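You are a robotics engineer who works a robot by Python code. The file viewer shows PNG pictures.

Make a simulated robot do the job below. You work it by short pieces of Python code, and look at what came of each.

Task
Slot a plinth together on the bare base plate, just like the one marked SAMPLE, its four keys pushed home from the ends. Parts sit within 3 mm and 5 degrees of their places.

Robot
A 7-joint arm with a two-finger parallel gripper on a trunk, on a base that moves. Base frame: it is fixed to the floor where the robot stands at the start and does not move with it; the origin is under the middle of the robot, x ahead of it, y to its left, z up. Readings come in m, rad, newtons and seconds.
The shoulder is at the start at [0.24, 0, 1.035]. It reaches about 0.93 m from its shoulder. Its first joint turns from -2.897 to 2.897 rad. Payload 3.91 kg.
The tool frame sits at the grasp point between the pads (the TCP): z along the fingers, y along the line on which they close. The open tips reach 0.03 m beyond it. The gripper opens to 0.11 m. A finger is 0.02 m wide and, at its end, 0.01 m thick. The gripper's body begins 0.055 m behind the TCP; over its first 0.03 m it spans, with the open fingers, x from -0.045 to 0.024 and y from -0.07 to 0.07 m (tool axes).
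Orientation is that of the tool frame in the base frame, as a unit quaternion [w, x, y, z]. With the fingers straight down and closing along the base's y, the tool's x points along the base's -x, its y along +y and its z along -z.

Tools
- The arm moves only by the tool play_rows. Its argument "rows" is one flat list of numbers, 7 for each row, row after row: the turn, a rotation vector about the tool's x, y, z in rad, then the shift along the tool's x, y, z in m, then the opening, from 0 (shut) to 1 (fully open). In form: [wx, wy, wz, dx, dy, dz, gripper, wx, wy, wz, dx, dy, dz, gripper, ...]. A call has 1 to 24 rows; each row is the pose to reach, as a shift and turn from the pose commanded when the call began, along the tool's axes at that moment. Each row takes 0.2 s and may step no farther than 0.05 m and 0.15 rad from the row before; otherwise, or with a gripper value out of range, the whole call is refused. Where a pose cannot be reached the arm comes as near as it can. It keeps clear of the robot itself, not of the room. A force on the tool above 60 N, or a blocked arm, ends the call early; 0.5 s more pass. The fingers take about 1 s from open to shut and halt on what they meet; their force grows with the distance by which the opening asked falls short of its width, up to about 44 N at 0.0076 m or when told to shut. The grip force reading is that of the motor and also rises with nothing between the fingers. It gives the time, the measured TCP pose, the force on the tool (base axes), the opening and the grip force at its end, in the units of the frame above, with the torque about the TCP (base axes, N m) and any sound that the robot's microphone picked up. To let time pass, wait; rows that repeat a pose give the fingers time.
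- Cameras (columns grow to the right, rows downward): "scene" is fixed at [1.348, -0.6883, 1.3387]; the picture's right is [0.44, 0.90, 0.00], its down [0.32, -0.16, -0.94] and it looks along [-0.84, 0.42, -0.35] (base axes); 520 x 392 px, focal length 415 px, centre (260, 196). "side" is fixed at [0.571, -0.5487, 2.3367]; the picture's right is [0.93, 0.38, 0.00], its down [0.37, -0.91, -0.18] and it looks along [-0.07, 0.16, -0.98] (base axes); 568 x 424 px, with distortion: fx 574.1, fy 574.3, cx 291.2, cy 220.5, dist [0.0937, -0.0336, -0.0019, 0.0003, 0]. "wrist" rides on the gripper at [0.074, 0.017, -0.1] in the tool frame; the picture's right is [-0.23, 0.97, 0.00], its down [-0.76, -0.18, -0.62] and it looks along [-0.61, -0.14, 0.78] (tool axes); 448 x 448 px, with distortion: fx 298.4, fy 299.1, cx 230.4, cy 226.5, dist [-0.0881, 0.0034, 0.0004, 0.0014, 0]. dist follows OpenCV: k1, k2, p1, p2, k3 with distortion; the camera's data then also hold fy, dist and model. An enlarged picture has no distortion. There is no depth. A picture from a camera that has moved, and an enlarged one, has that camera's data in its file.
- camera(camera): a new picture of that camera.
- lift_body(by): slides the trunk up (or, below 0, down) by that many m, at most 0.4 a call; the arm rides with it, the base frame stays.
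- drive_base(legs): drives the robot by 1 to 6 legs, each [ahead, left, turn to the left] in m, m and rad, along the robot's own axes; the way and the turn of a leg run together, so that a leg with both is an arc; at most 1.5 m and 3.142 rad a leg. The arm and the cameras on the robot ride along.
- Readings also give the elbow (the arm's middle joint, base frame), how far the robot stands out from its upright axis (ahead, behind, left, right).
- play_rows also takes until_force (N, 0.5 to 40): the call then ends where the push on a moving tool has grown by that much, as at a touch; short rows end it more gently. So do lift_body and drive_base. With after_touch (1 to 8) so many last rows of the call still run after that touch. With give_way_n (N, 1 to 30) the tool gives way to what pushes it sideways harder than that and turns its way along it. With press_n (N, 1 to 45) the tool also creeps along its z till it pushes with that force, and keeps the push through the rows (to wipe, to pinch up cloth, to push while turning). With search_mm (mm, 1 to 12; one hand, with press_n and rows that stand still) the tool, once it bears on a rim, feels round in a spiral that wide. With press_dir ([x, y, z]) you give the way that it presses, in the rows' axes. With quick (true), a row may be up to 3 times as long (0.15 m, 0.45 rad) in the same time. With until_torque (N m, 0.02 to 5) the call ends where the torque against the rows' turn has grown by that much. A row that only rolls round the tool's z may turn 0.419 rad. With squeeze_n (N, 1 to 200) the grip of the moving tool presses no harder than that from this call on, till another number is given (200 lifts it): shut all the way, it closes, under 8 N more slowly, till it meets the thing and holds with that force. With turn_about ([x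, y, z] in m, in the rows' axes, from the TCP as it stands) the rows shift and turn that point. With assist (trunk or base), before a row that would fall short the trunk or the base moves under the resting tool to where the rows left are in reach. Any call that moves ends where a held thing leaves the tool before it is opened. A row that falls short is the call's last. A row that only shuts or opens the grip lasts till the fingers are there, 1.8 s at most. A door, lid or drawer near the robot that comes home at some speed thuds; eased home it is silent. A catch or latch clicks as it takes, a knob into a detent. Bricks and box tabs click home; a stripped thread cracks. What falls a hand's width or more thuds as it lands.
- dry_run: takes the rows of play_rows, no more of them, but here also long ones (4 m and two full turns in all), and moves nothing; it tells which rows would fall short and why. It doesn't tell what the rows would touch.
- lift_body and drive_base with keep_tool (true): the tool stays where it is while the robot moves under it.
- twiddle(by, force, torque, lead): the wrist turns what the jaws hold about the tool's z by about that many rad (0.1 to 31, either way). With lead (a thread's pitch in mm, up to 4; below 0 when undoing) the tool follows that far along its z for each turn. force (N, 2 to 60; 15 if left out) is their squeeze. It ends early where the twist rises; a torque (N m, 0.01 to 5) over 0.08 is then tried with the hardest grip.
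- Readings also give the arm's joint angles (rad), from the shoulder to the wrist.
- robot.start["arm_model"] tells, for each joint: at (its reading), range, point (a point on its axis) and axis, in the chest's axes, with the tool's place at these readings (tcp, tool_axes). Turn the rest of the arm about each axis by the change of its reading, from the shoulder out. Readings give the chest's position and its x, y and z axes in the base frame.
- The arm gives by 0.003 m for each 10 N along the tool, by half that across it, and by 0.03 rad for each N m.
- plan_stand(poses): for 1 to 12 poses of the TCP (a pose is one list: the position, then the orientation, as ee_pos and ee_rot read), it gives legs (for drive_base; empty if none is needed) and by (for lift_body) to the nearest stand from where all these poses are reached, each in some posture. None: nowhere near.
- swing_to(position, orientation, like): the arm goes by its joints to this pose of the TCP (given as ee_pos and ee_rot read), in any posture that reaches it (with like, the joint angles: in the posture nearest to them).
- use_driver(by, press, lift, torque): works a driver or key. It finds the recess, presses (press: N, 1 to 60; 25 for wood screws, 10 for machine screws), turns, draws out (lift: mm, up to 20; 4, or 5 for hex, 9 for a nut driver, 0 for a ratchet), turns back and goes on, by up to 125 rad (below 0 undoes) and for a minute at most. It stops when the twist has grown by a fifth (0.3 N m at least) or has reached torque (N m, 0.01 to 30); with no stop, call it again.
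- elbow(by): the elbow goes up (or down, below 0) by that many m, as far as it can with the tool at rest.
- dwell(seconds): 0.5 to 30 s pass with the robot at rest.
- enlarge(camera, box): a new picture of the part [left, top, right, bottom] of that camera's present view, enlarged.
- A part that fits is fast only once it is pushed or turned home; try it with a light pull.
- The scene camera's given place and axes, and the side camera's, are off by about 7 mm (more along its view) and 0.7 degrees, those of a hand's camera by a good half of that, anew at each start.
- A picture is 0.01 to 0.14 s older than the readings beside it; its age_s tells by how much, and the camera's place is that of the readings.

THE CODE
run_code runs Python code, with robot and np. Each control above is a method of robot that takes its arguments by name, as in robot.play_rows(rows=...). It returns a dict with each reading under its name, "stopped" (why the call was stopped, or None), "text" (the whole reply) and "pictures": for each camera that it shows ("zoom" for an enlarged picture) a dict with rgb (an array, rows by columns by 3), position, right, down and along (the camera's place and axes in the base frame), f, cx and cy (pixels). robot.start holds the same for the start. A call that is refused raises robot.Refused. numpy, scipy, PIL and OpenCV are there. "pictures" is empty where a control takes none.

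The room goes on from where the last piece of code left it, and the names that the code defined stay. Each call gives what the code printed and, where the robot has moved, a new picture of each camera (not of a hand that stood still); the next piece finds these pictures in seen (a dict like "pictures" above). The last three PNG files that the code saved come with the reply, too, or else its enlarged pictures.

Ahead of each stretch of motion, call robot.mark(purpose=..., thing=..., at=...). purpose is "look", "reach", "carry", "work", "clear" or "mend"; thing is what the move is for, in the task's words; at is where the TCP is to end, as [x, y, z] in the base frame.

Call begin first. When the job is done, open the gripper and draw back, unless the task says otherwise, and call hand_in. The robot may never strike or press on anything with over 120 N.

Request:
begin()

```text
The code runs in /workdir/runs/start0.
time_s: 0.0
ee_pos: [0.4749, 0.0739, 1.1413]
ee_rot: [0.0, 0.0, 1.0, 0.001]
contact_force: [-0.5, 0.3, 0.2]
torque: [-0.01, 0.03, -0.04]
finger_gap: 0.1098
finger_force: 0.0
joint angles: [0.89, 1.897, -0.712, 2.171, -0.745, 1.993, -1.524]
elbow: [0.4677, -0.2437, 1.1768]
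trunk travel left (down, up): [-0.55, 0.132]
robot x, y, heading: [0.0009, -0.0001, -0.004]
stands out: [0.547, 0.34, 0.34, 0.34]
chest position: [0.1396, -0.0002, 1.0367]
chest axes: [[1.0, 0.0, 0.0], [0.0, 1.0, 0.0], [0.0, 0.0, 1.0]]
at 0 s; pictures: scene, wrist, side
```

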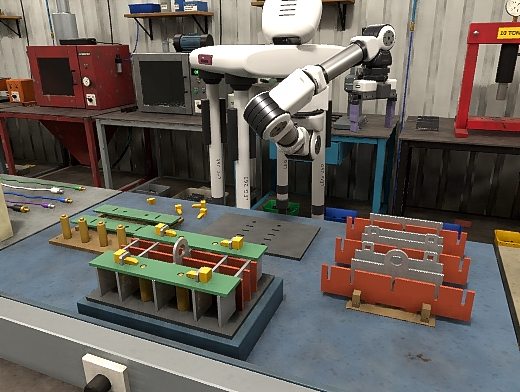

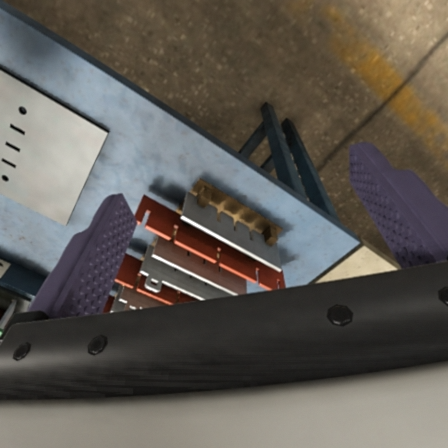

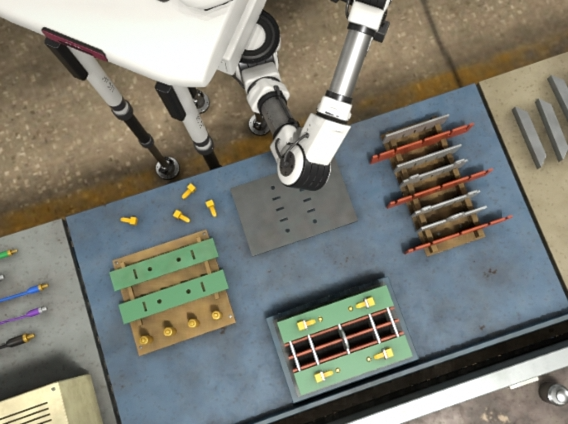

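```python
from PIL import Image
import cv2
print(robot.start.keys())
print(robot.start['arm_model'])
def sv(p,name,scale=1):
    im=Image.fromarray(p['rgb'].astype(np.uint8))
    if scale!=1: im=im.resize((int(im.width*scale),int(im.height*scale)),Image.LANCZOS)
    im.save(name)
Z={}
def enl(cam,box,name,scale=1):
    r=robot.enlarge(camera=cam,box=box)
    p=r['pictures']['zoom']
    Z[name]=p
    sv(p,name+'.png',scale)
    print(name,p['rgb'].shape,{k:v for k,v in p.items() if k!='rgb'})
    return p
enl('scene',[70,215,290,365],'sc_sample',1.8)
enl('side',[260,270,420,410],'sd_sample',1.8)
enl('scene',[310,200,480,335],'sc_rack',1.8)
```

```text
dict_keys(['stopped', 'text', 'time_s', 'ee_pos', 'ee_rot', 'contact_force', 'torque', 'finger_gap', 'finger_force', 'joint angles', 'elbow', 'trunk travel left (down, up)', 'robot x, y, heading', 'stands out', 'chest position', 'chest axes', 'pictures', 'arm_model'])
{'at': [0.89029, 1.8977, -0.71192, 2.17084, -0.74578, 1.99369, -1.52297], 'range': [[-2.86234, 2.86234], [-1.15192, 2.16421], [-2.56563, 2.56563], [0.03491, 2.56563], [-2.86234, 2.86234], [-2.00713, 2.00713], [-3.00197, 3.00197]], 'point': [[0.1, 0.0, 0.1], [0.1, 0.0, 0.0], [0.1643, -0.0795, 0.0347], [0.327, -0.2438, 0.1409], [0.3464, -0.1484, 0.2118], [0.3357, 0.0746, 0.3123], [0.3358, 0.0746, 0.2423]], 'axis': [[0.0, 0.0, -1.0], [-0.7773, -0.6291, 0.0], [0.5958, -0.7361, 0.3212], [-0.7205, -0.3132, 0.6187], [-0.0435, 0.9109, 0.4104], [-0.9989, -0.0477, 0.0], [0.0, 0.0, -1.0]], 'slides': [False, False, False, False, False, False, False], 'tcp': [0.3358, 0.0746, 0.1073], 'tool_axes': [[-1.0, 0.0001, 0.0], [0.0001, 1.0, 0.0], [0.0, 0.0, -1.0]]}
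sc_sample (392, 520, 3) {'position': array([ 1.348 , -0.6883,  1.3387]), 'right': array([0.4439, 0.8961, 0.    ]), 'down': array([ 0.3151, -0.1561, -0.9361]), 'along': array([-0.8388,  0.4156, -0.3517]), 'f': 980.4, 'cx': 449.1, 'cy': -26.2, 'age_s': 0.03}
sd_sample (421, 568, 3) {'position': array([ 0.571 , -0.5487,  2.3367]), 'right': array([0.9266, 0.3761, 0.    ]), 'down': array([ 0.3702, -0.9119, -0.1773]), 'along': array([-0.0667,  0.1643, -0.9842]), 'f': 1744.4, 'cx': 136.6, 'cy': -149.9, 'age_s': 0.048}
sc_rack (392, 520, 3) {'position': array([ 1.348 , -0.6883,  1.3387]), 'right': array([0.4439, 0.8961, 0.    ]), 'down': array([ 0.3151, -0.1561, -0.9361]), 'along': array([-0.8388,  0.4156, -0.3517]), 'f': 1204.4, 'cx': -132.0, 'cy': -11.6, 'age_s': 0.03}
at 0 s; pictures: sc_sample.png, sd_sample.png, sc_rack.png
```

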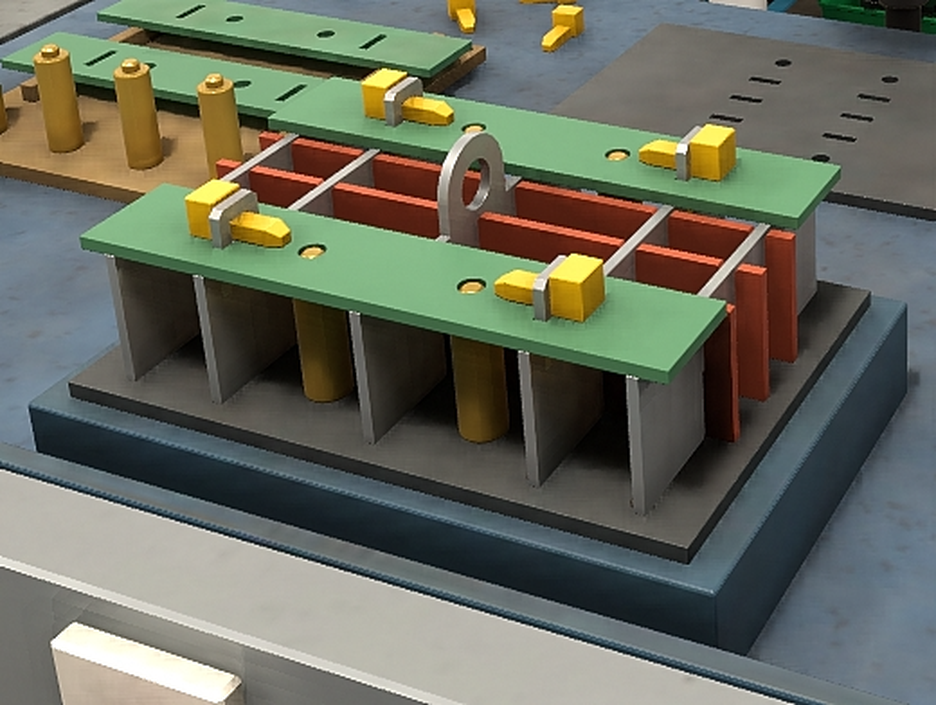

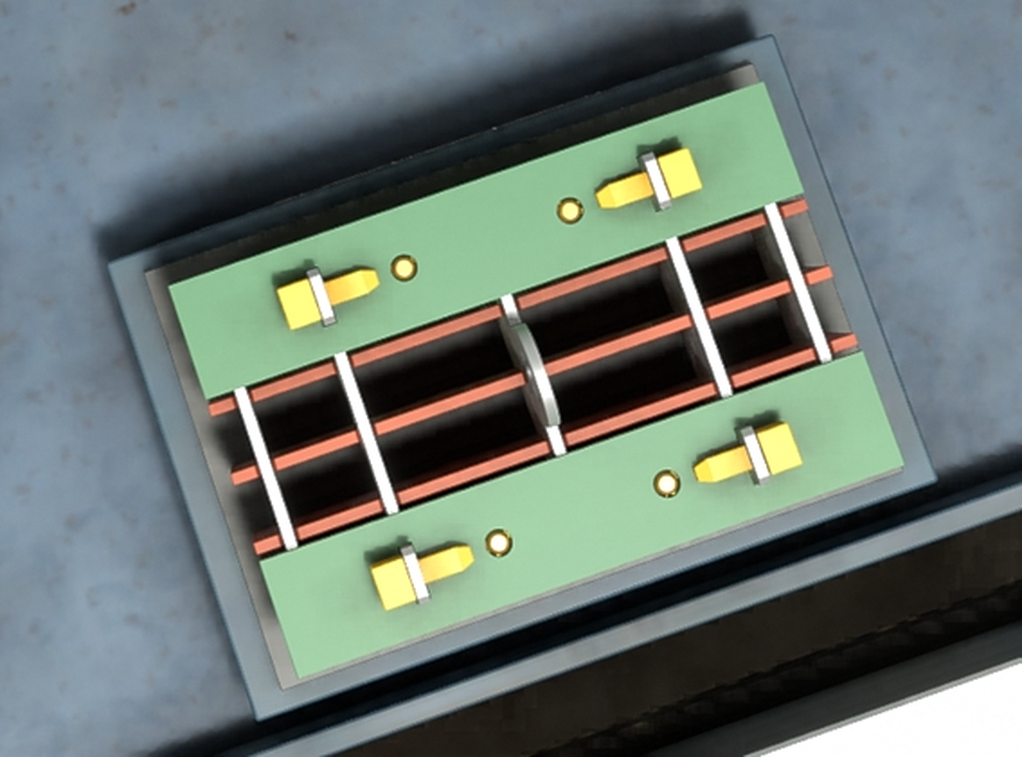

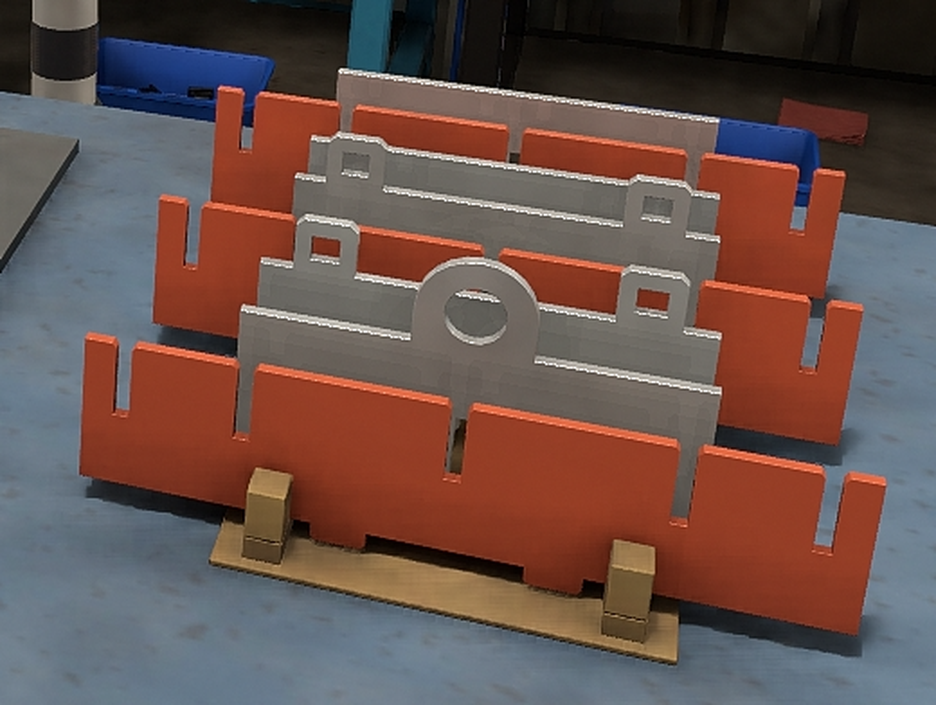

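```python
enl('side',[360,105,520,265],'sd_rack',2)
enl('side',[220,150,370,265],'sd_base',1.8)
enl('side',[100,175,250,360],'sd_left',2.2)
```

```text
sd_rack (421, 568, 3) {'position': array([ 0.571 , -0.5487,  2.3367]), 'right': array([0.9266, 0.3761, 0.    ]), 'down': array([ 0.3702, -0.9119, -0.1773]), 'along': array([-0.0667,  0.1643, -0.9842]), 'f': 1519.0, 'cx': -105.0, 'cy': 303.5, 'age_s': 0.048}
sd_base (421, 568, 3) {'position': array([ 0.571 , -0.5487,  2.3367]), 'right': array([0.9266, 0.3761, 0.    ]), 'down': array([ 0.3702, -0.9119, -0.1773]), 'along': array([-0.0667,  0.1643, -0.9842]), 'f': 2107.4, 'cx': 270.2, 'cy': 258.0, 'age_s': 0.048}
sd_left (421, 568, 3) {'position': array([ 0.571 , -0.5487,  2.3367]), 'right': array([0.9266, 0.3761, 0.    ]), 'down': array([ 0.3702, -0.9119, -0.1773]), 'along': array([-0.0667,  0.1643, -0.9842]), 'f': 1312.1, 'cx': 547.1, 'cy': 103.8, 'age_s': 0.048}
at 0 s; pictures: sd_rack.png, sd_base.png, sd_left.png
```

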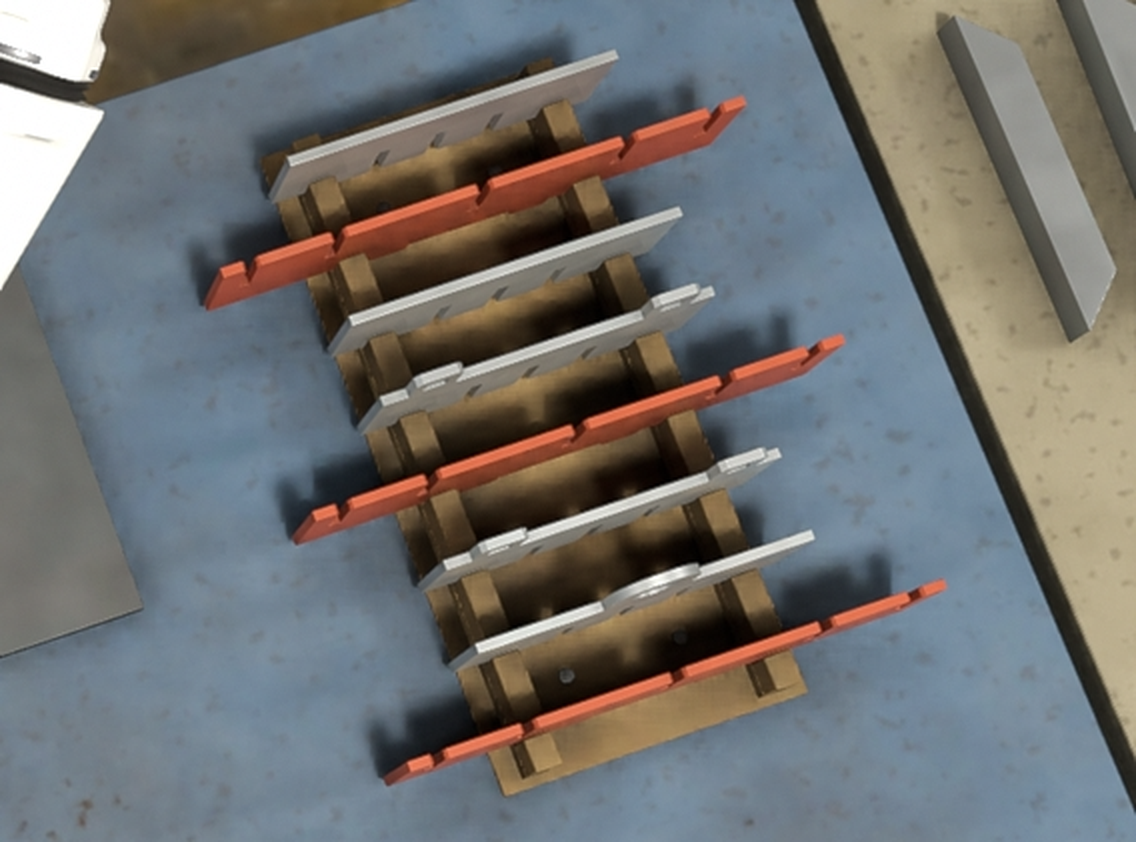

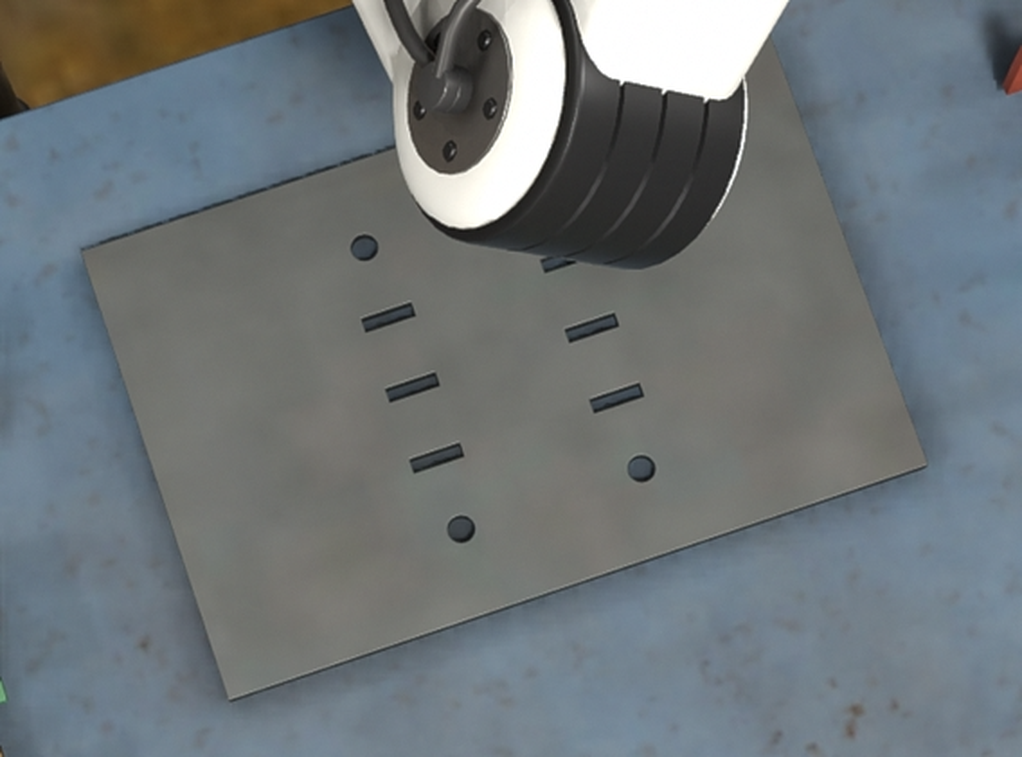

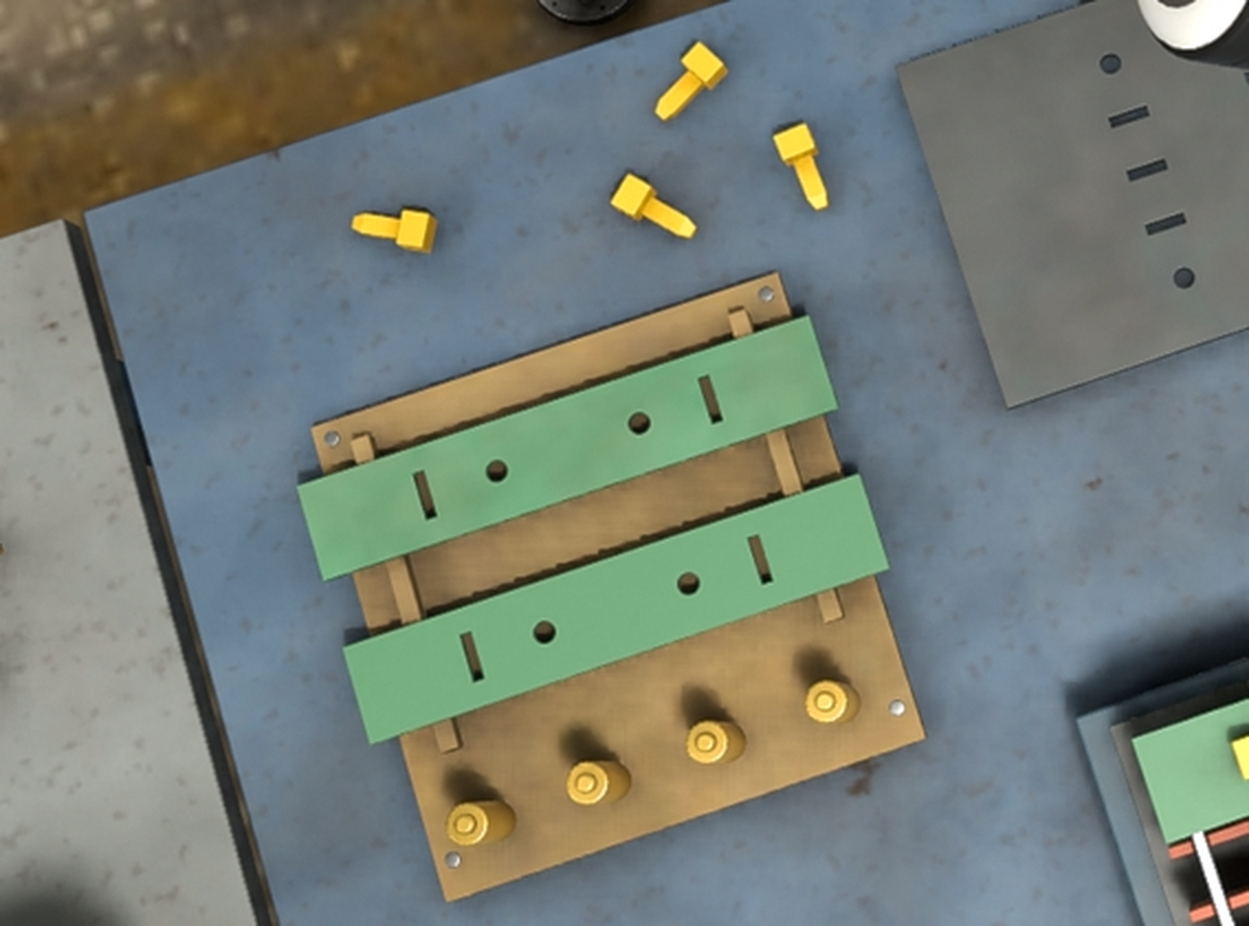

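```python
enl('scene',[40,185,220,275],'sc_left',2)
enl('scene',[195,195,330,275],'sc_base',2)
enl('wrist',[90,160,300,320],'wr_rack',2)
```

```text
sc_left (392, 520, 3) {'position': array([ 1.348 , -0.6883,  1.3387]), 'right': array([0.4439, 0.8961, 0.    ]), 'down': array([ 0.3151, -0.1561, -0.9361]), 'along': array([-0.8388,  0.4156, -0.3517]), 'f': 1198.3, 'cx': 635.6, 'cy': 97.8, 'age_s': 0.03}
sc_base (392, 520, 3) {'position': array([ 1.348 , -0.6883,  1.3387]), 'right': array([0.4439, 0.8961, 0.    ]), 'down': array([ 0.3151, -0.1561, -0.9361]), 'along': array([-0.8388,  0.4156, -0.3517]), 'f': 1597.7, 'cx': 250.4, 'cy': 45.8, 'age_s': 0.03}
wr_rack (448, 448, 3) {'position': array([0.4016, 0.0922, 1.2416]), 'right': array([0.2285, 0.9735, 0.0013]), 'down': array([ 0.7612, -0.1794,  0.6232]), 'along': array([ 0.6069, -0.1414, -0.7821]), 'f': 620.5, 'cx': 301.4, 'cy': 194.8, 'age_s': 0.047}
at 0 s; pictures: sc_left.png, sc_base.png, wr_rack.png
```

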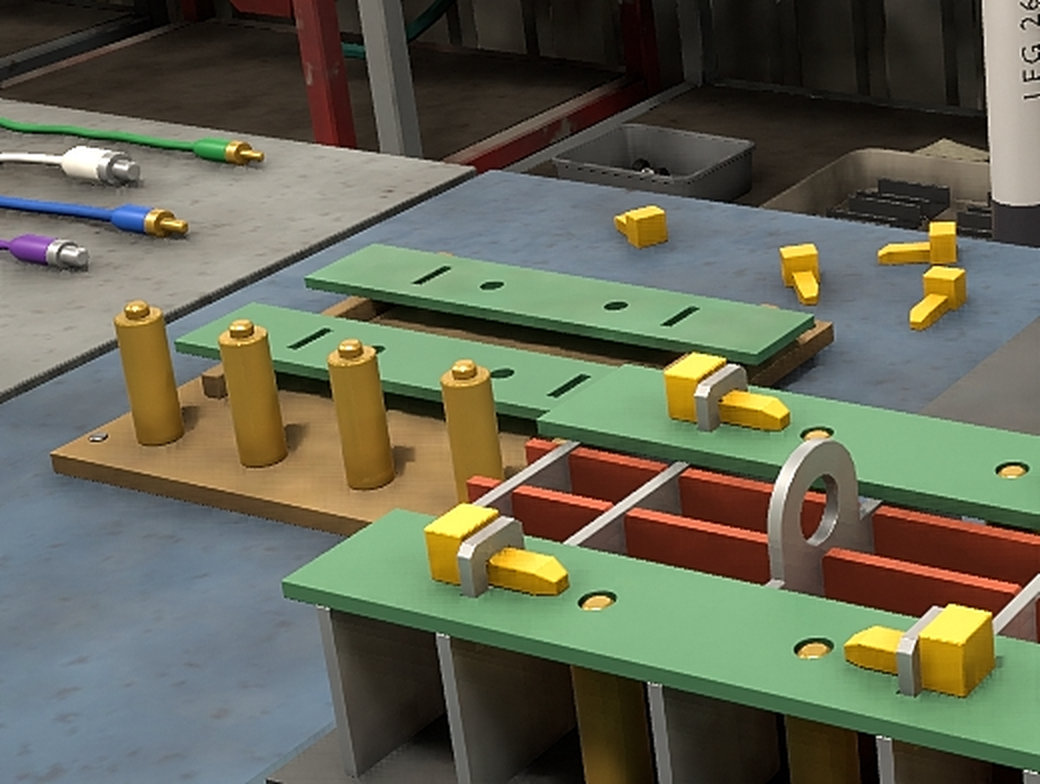

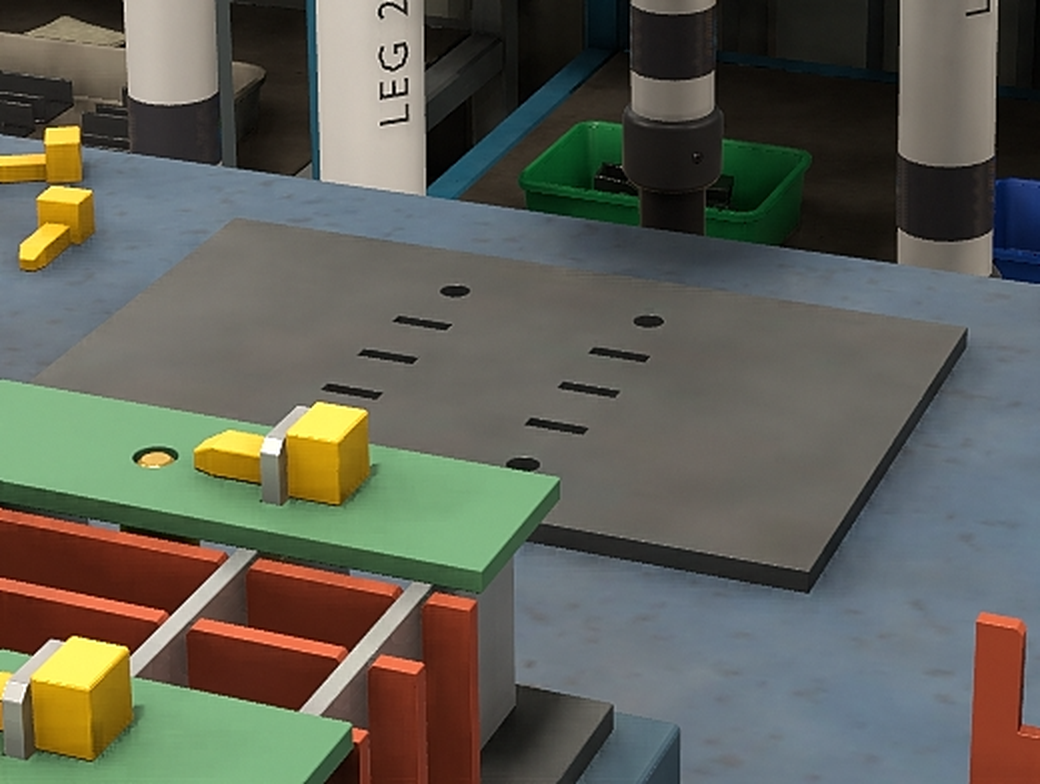

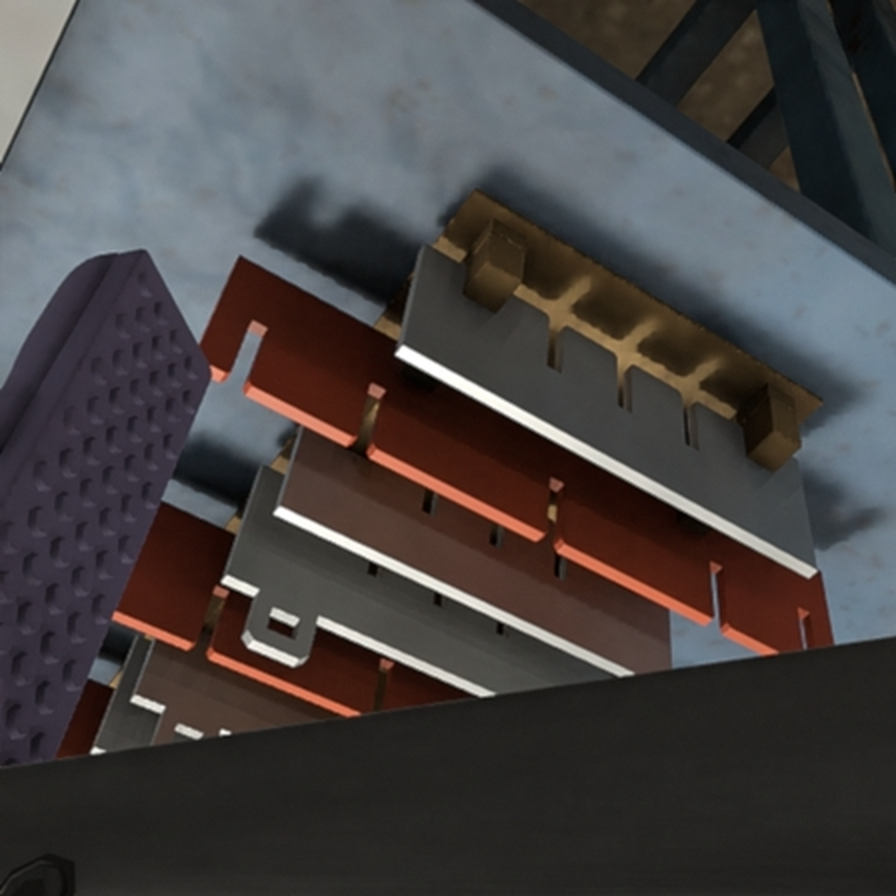

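```python
import time, pickle
for k,p in robot.start['pictures'].items(): print(k,{a:b for a,b in p.items() if a!='rgb'})
SIZE={'scene':(520,392),'side':(568,424),'wrist':(448,448)}
def mosaic(cam,box,S=6,F=None):
    W,H=SIZE[cam]
    tw,th=W/S,H/S
    x0,y0,x1,y1=box
    nx=max(1,int(np.ceil((x1-x0-tw)/(tw*0.88)))+1); ny=max(1,int(np.ceil((y1-y0-th)/(th*0.88)))+1)
    tiles=[]
    for yy in (np.linspace(y0,y1-th,ny) if ny>1 else [y0]):
        for xx in (np.linspace(x0,x1-tw,nx) if nx>1 else [x0]):
            b=[int(round(xx)),int(round(yy)),min(W,int(round(xx+tw))),min(H,int(round(yy+th)))]
            tiles.append(robot.enlarge(camera=cam,box=b)['pictures']['zoom'])
    F=F or {'scene':415,'side':574,'wrist':298.4}[cam]*S
    us=[];vs=[]
    for t in tiles:
        h,w=t['rgb'].shape[:2]
        us+= [(0-t['cx'])/t['f'],(w-t['cx'])/t['f']]; vs+=[(0-t['cy'])/t['f'],(h-t['cy'])/t['f']]
    cx=-np.floor(min(us)*F); cy=-np.floor(min(vs)*F)
    Wm=int(max(us)*F+cx); Hm=int(max(vs)*F+cy)
    acc=np.zeros((Hm,Wm,3),np.float32); wt=np.zeros((Hm,Wm),np.float32)
    for t in tiles:
        h,w=t['rgb'].shape[:2]
        s=F/t['f']
        # continuous coords: pixel i covers [i,i+1]
        M=np.array([[s,0,cx-s*t['cx']+0.5*s-0.5],[0,s,cy-s*t['cy']+0.5*s-0.5]])
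        wy=np.minimum(np.arange(h)+0.5,h-np.arange(h)-0.5); wx=np.minimum(np.arange(w)+0.5,w-np.arange(w)-0.5)
        ww=np.clip(np.minimum(wy[:,None],wx[None,:])-2,0,20).astype(np.float32)
        a=cv2.warpAffine(t['rgb'].astype(np.float32),M,(Wm,Hm),flags=cv2.INTER_CUBIC,borderMode=cv2.BORDER_REPLICATE)
        w2=cv2.warpAffine(ww,M,(Wm,Hm))
        acc+=a*w2[...,None]; wt+=w2
    rgb=np.clip(acc/np.maximum(wt,1e-6)[...,None],0,255).astype(np.uint8)
    t=tiles[0]
    return dict(rgb=rgb,position=np.array(t['position']),right=np.array(t['right']),down=np.array(t['down']),along=np.array(t['along']),f=F,cx=cx,cy=cy)
t0=time.time()
MS=mosaic('side',[60,80,568,424])
print(time.time()-t0, MS['rgb'].shape, MS['cx'],MS['cy'])
MC=mosaic('scene',[0,160,520,392])
print(time.time()-t0, MC['rgb'].shape, MC['cx'],MC['cy'])
pickle.dump((MS,MC),open('mos0.pkl','wb'))
sv(MS,'ms.png',0.4); sv(MC,'mc.png',0.4)
```

```text
scene {'position': array([ 1.348 , -0.6883,  1.3387]), 'right': array([0.4439, 0.8961, 0.    ]), 'down': array([ 0.3151, -0.1561, -0.9361]), 'along': array([-0.8388,  0.4156, -0.3517]), 'f': 414.8, 'cx': 260.0, 'cy': 196.0, 'age_s': 0.03}
wrist {'position': array([0.4016, 0.0922, 1.2416]), 'right': array([0.2285, 0.9735, 0.0013]), 'down': array([ 0.7612, -0.1794,  0.6232]), 'along': array([ 0.6069, -0.1414, -0.7821]), 'f': 298.4, 'cx': 230.4, 'cy': 226.5, 'fy': 299.1, 'dist': array([-0.0881,  0.0034,  0.0004,  0.0014,  0.    ]), 'model': 'radial', 'age_s': 0.047}
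side {'position': array([ 0.571 , -0.5487,  2.3367]), 'right': array([0.9266, 0.3761, 0.    ]), 'down': array([ 0.3702, -0.9119, -0.1773]), 'along': array([-0.0667,  0.1643, -0.9842]), 'f': 574.1, 'cx': 291.2, 'cy': 220.5, 'fy': 574.3, 'dist': array([ 0.0937, -0.0336, -0.0019,  0.0003,  0.    ]), 'model': 'radial', 'age_s': 0.048}
46.198745250701904 (2047, 3016, 3) 1377.0 837.0
71.70308375358582 (1394, 3121, 3) 1561.0 218.0
at 0 s; pictures: ms.png, mc.png
```

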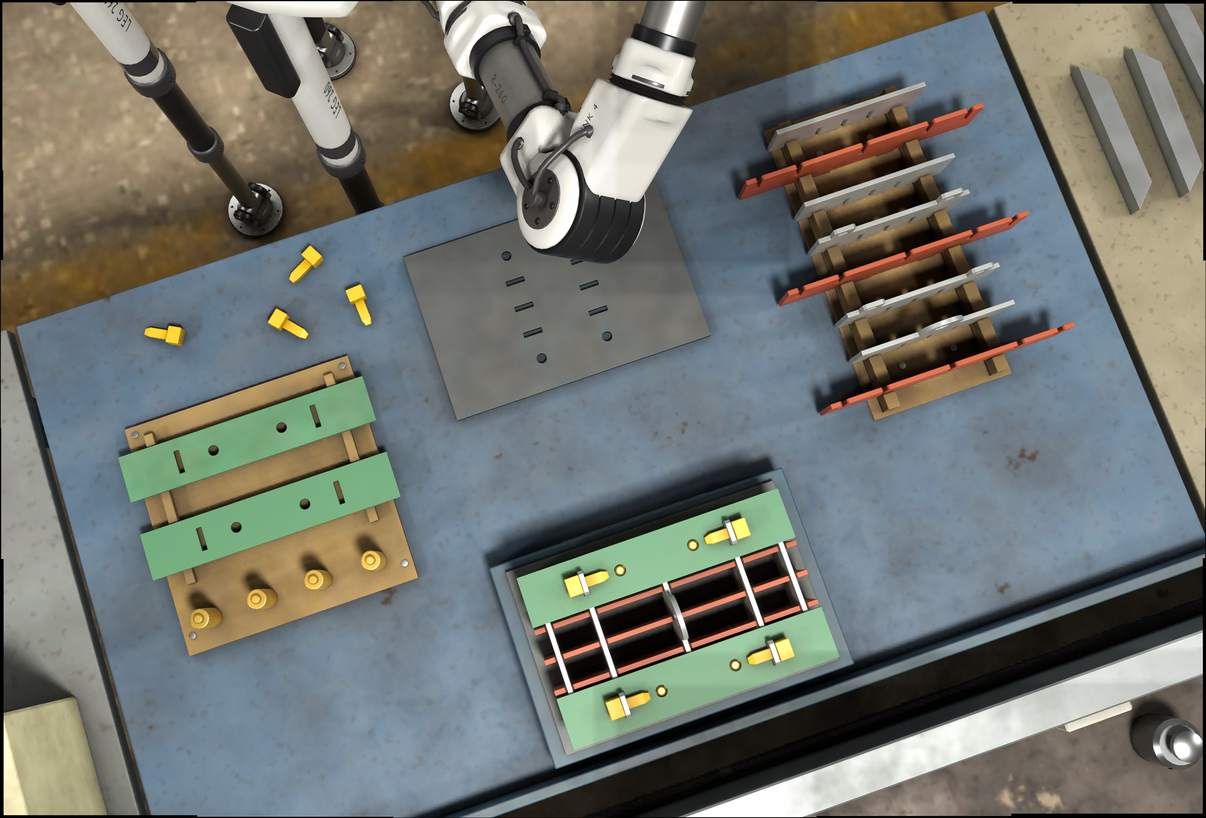

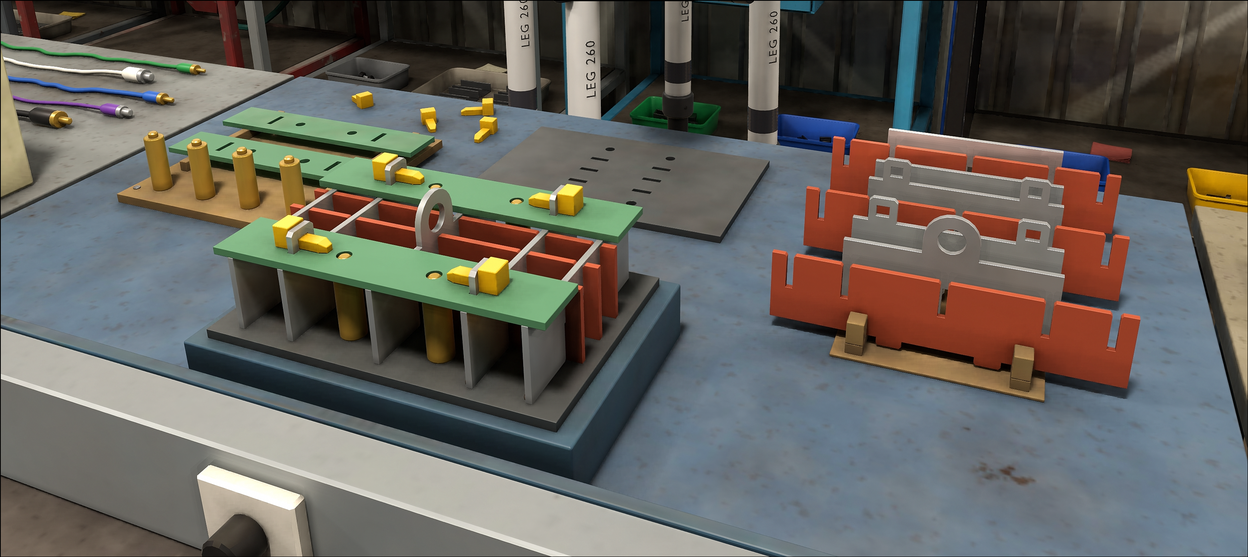

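```python
from scipy.spatial.transform import Rotation as Rot
from scipy.optimize import least_squares
from PIL import ImageDraw
np.set_printoptions(precision=4,suppress=True,linewidth=160)
def camR(p):
    R=np.array([p['right'],p['down'],p['along']],float)
    U,_,Vt=np.linalg.svd(R); return U@Vt
def proj(p,X):
    X=np.atleast_2d(X); c=(X-p['position'])@camR(p).T
    x=c[:,0]/c[:,2]; y=c[:,1]/c[:,2]
    if 'dist' in p:
        k1,k2,p1,p2,k3=p['dist']; r2=x*x+y*y; d=1+k1*r2+k2*r2*r2+k3*r2**3
        x,y=x*d+2*p1*x*y+p2*(r2+2*x*x), y*d+p1*(r2+2*y*y)+2*p2*x*y
    return np.c_[p['f']*x+p['cx'],p.get('fy',p['f'])*y+p['cy']]
def ray(p,uv):
    x=(uv[0]-p['cx'])/p['f']; y=(uv[1]-p['cy'])/p.get('fy',p['f'])
    if 'dist' in p:
        x,y=cv2.undistortPoints(np.array([[[x,y]]],float),np.eye(3),np.array(p['dist']))[0,0]
    d=camR(p).T@np.array([x,y,1.]); return d/np.linalg.norm(d)
def onz(p,uv,z):
    d=ray(p,uv); return p['position']+d*(z-p['position'][2])/d[2]
def tri(obs):
    A=np.zeros((3,3)); b=np.zeros(3)
    for p,uv in obs:
        d=ray(p,uv); M=np.eye(3)-np.outer(d,d); A+=M; b+=M@p['position']
    X=np.linalg.solve(A,b)
    err=[np.linalg.norm(np.cross(X-p['position'],ray(p,uv))) for p,uv in obs]
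    return X,np.array(err)
def crop(p,box,name,scale=2,step=50,pts=None,lines=None,gamma=1):
    x0,y0,x1,y1=[int(v) for v in box]
    a=p['rgb']
    if gamma!=1: a=(255*(a/255.)**gamma).astype(np.uint8)
    im=Image.fromarray(a).crop((x0,y0,x1,y1)).resize((int((x1-x0)*scale),int((y1-y0)*scale)),Image.BICUBIC)
    d=ImageDraw.Draw(im)
    if step:
        for x in range(-(-x0//step)*step,x1,step):
            d.line([((x-x0)*scale,0),((x-x0)*scale,8)],fill=(255,0,255)); d.text(((x-x0)*scale+2,8),str(x),fill=(255,0,255))
        for y in range(-(-y0//step)*step,y1,step):
            d.line([(0,(y-y0)*scale),(8,(y-y0)*scale)],fill=(255,0,255)); d.text((10,(y-y0)*scale-4),str(y),fill=(255,0,255))
    if lines is not None:
        for L in lines:
            d.line([((u-x0)*scale,(v-y0)*scale) for u,v in L],fill=(0,255,255),width=1)
    if pts is not None:
        for u,v in pts:
            u=(u-x0)*scale; v=(v-y0)*scale
            d.ellipse([u-2,v-2,u+2,v+2],outline=(255,0,255))
    im.save(name)
def zz(name,s,u,v): return (Z[name],(u/s,v/s))
P={
'base_FL':[zz('sd_base',1.8,82,250),zz('sc_base',2,233,218)],
'base_corner2':[zz('sd_base',1.8,927,464),zz('sc_base',2,809,572)],
'hole_a':[zz('sd_base',1.8,364,247),zz('sc_base',2,455,290)],
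'hole_d':[zz('sd_base',1.8,641,468),zz('sc_base',2,522,464)],
'g1':[zz('sd_sample',1.8,298,677),zz('sc_sample',1.8,80,237)],
'g2':[zz('sd_sample',1.8,903,467),zz('sc_sample',1.8,670,371)],
'g3':[zz('sd_sample',1.8,862,351),zz('sc_sample',1.8,725,301)],
'g4':[zz('sd_sample',1.8,764,82),zz('sc_sample',1.8,840,166)],
'g5':[zz('sd_sample',1.8,803,195),zz('sc_sample',1.8,801,218)],
'sb':[zz('sd_sample',1.8,281,688),zz('sc_sample',1.8,69,384)],
'red3L':[zz('sd_rack',2,407,764),zz('sc_rack',1.8,86,337)],
'red3R':[zz('sd_rack',2,945,587),zz('sc_rack',1.8,886,480)],
'red1L':[zz('sd_rack',2,222,272),zz('sc_rack',1.8,218,90)],
'red1R':[zz('sd_rack',2,745,104),zz('sc_rack',1.8,844,173)],
'post1':[zz('sd_left',2.2,465,825),zz('sc_left',2,138,304)],
'post4':[zz('sd_left',2.2,826,702),zz('sc_left',2,464,364)],
'gs1':[zz('sd_left',2.2,298,487),zz('sc_left',2,373,244)],
'gs2':[zz('sd_left',2.2,837,408),zz('sc_left',2,765,356)],
}
for k,o in P.items():
    X,e=tri(o); print(k,X,e*1000)
```

```text
base_FL [ 0.2895 -0.2807  0.8623] [2.061 2.061]
base_corner2 [ 0.6334 -0.2353  0.869 ] [3.2857 3.2857]
hole_a [ 0.394  -0.2372  0.8653] [2.8021 2.8021]
hole_d [ 0.5295 -0.2788  0.867 ] [3.2098 3.2098]
g1 [ 0.6503 -0.6794  0.9786] [5.9534 5.9534]
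g2 [ 0.855  -0.5046  0.9856] [6.1667 6.1667]
g3 [ 0.8223 -0.4677  0.9857] [4.6969 4.6969]
g4 [ 0.7444 -0.3781  0.9851] [3.6839 3.6839]
g5 [ 0.7772 -0.415   0.9849] [5.5882 5.5882]
sb [ 0.649  -0.693   0.9116] [6.2194 6.2194]
red3L [ 0.7711 -0.2726  0.9337] [2.9659 2.9659]
red3R [ 0.974  -0.1029  0.9429] [2.0791 2.0791]
red1L [ 0.6069 -0.0843  0.9327] [1.1835 1.1835]
red1R [0.8101 0.0854 0.9413] [0.6711 0.6711]
post1 [ 0.2568 -0.7098  0.9238] [5.5446 5.5446]
post4 [ 0.3948 -0.5918  0.9274] [4.9377 4.9377]
gs1 [ 0.0977 -0.5965  0.8752] [4.0267 4.0267]
gs2 [ 0.3361 -0.4551  0.8792] [6.2429 6.2429]
at 0 s; pictures: none, as the robot has not moved
```

```python
crop(MC,[1900,300,2420,960],'a.png',1.8)
crop(MC,[2380,340,2900,1020],'b.png',1.8)
crop(MC,[850,200,1300,380],'c.png',3)
```

```text
at 0 s; pictures: a.png, b.png, c.png
```

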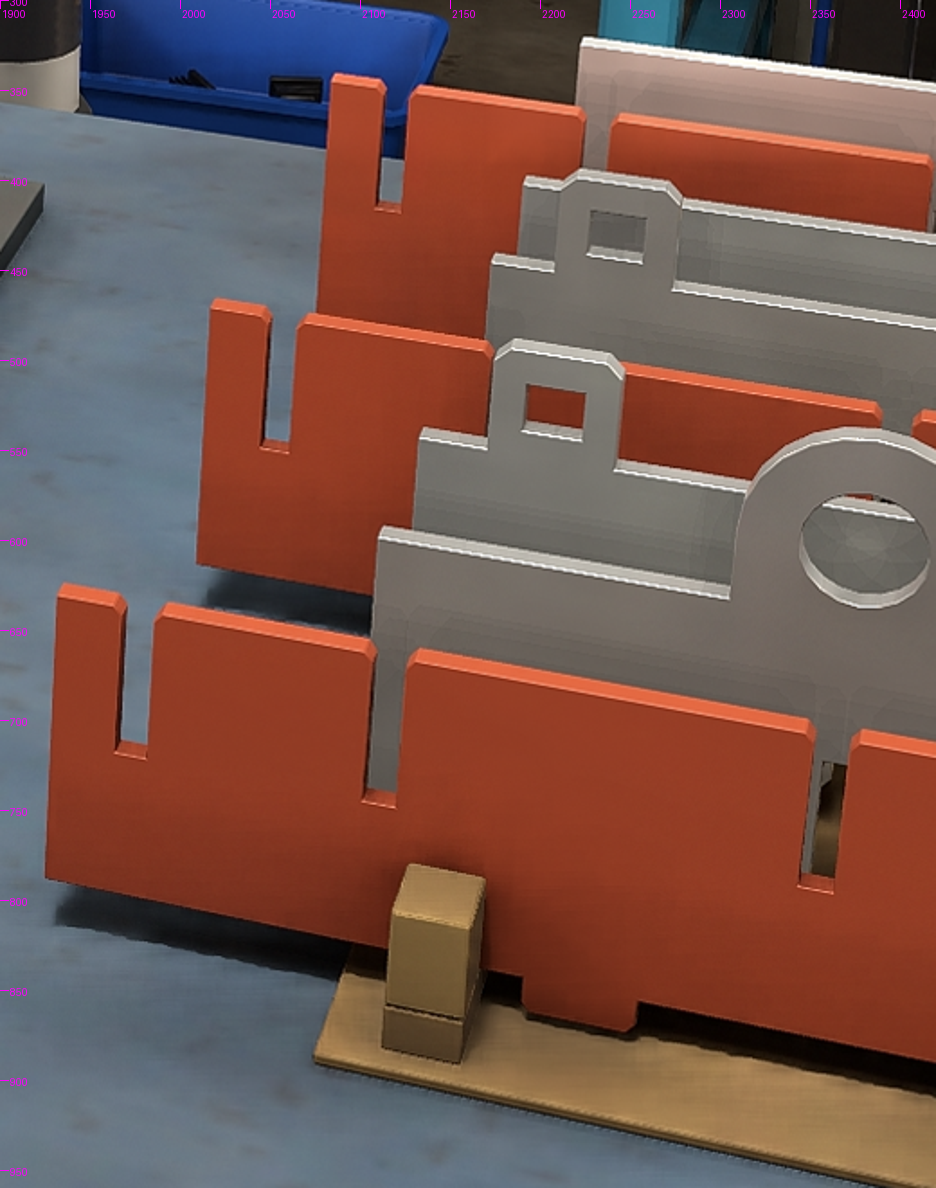

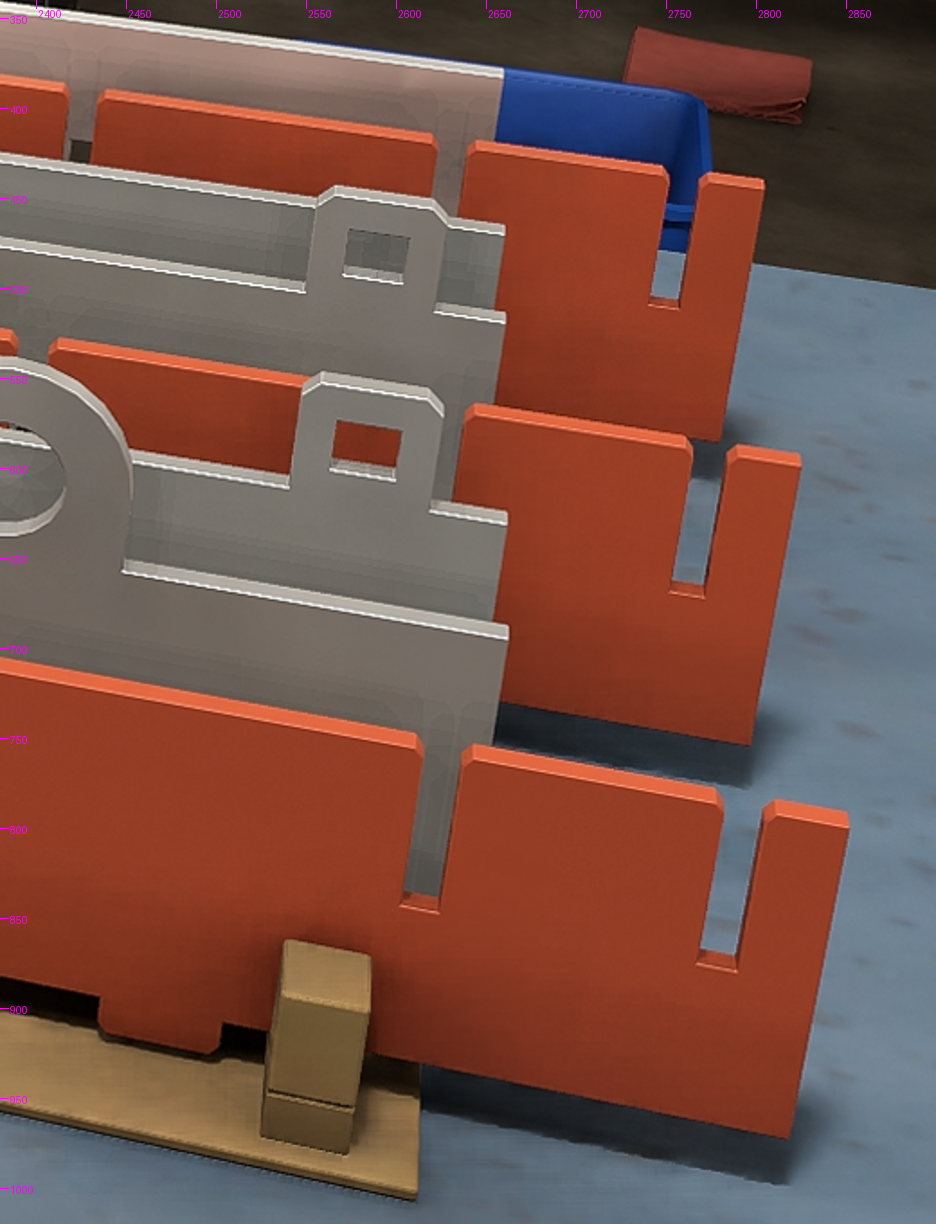

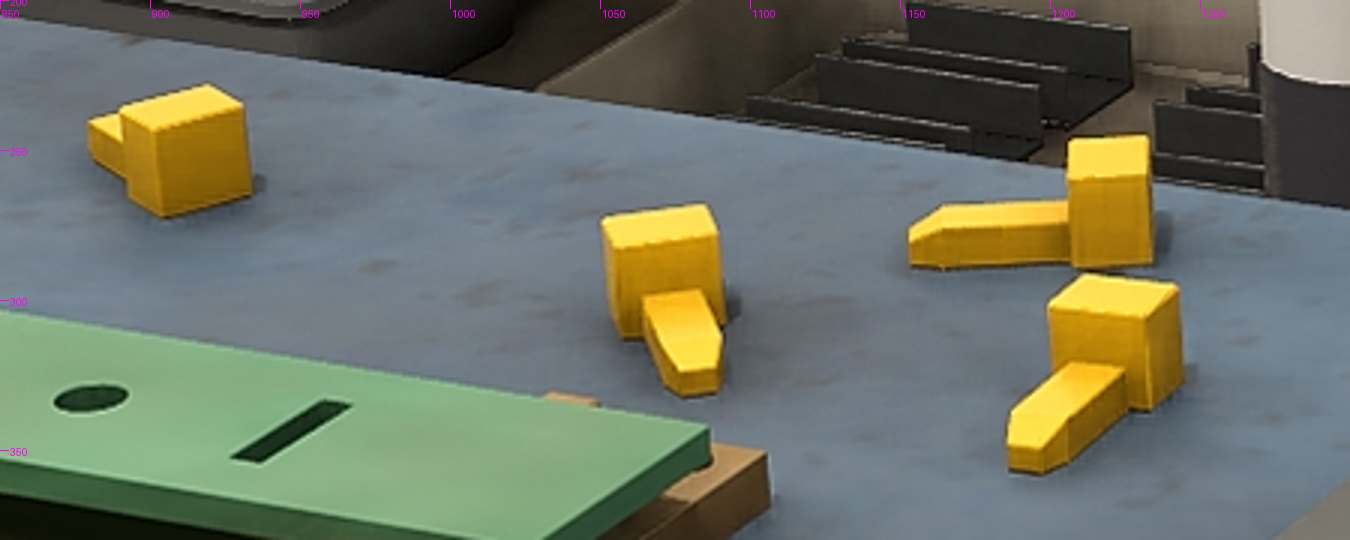

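```python
crop(MC,[440,360,1100,960],'a.png',1.8,gamma=0.8)
crop(MC,[1050,420,1720,1220],'b.png',1.5,gamma=0.8)
MG=mosaic('scene',[330,40,420,140])
crop(MG,[0,0,MG['rgb'].shape[1],MG['rgb'].shape[0]],'c.png',1.8,gamma=0.8)
print(MG['cx'],MG['cy'])
```

```text
-420.0 939.0
at 0 s; pictures: a.png, b.png, c.png
```

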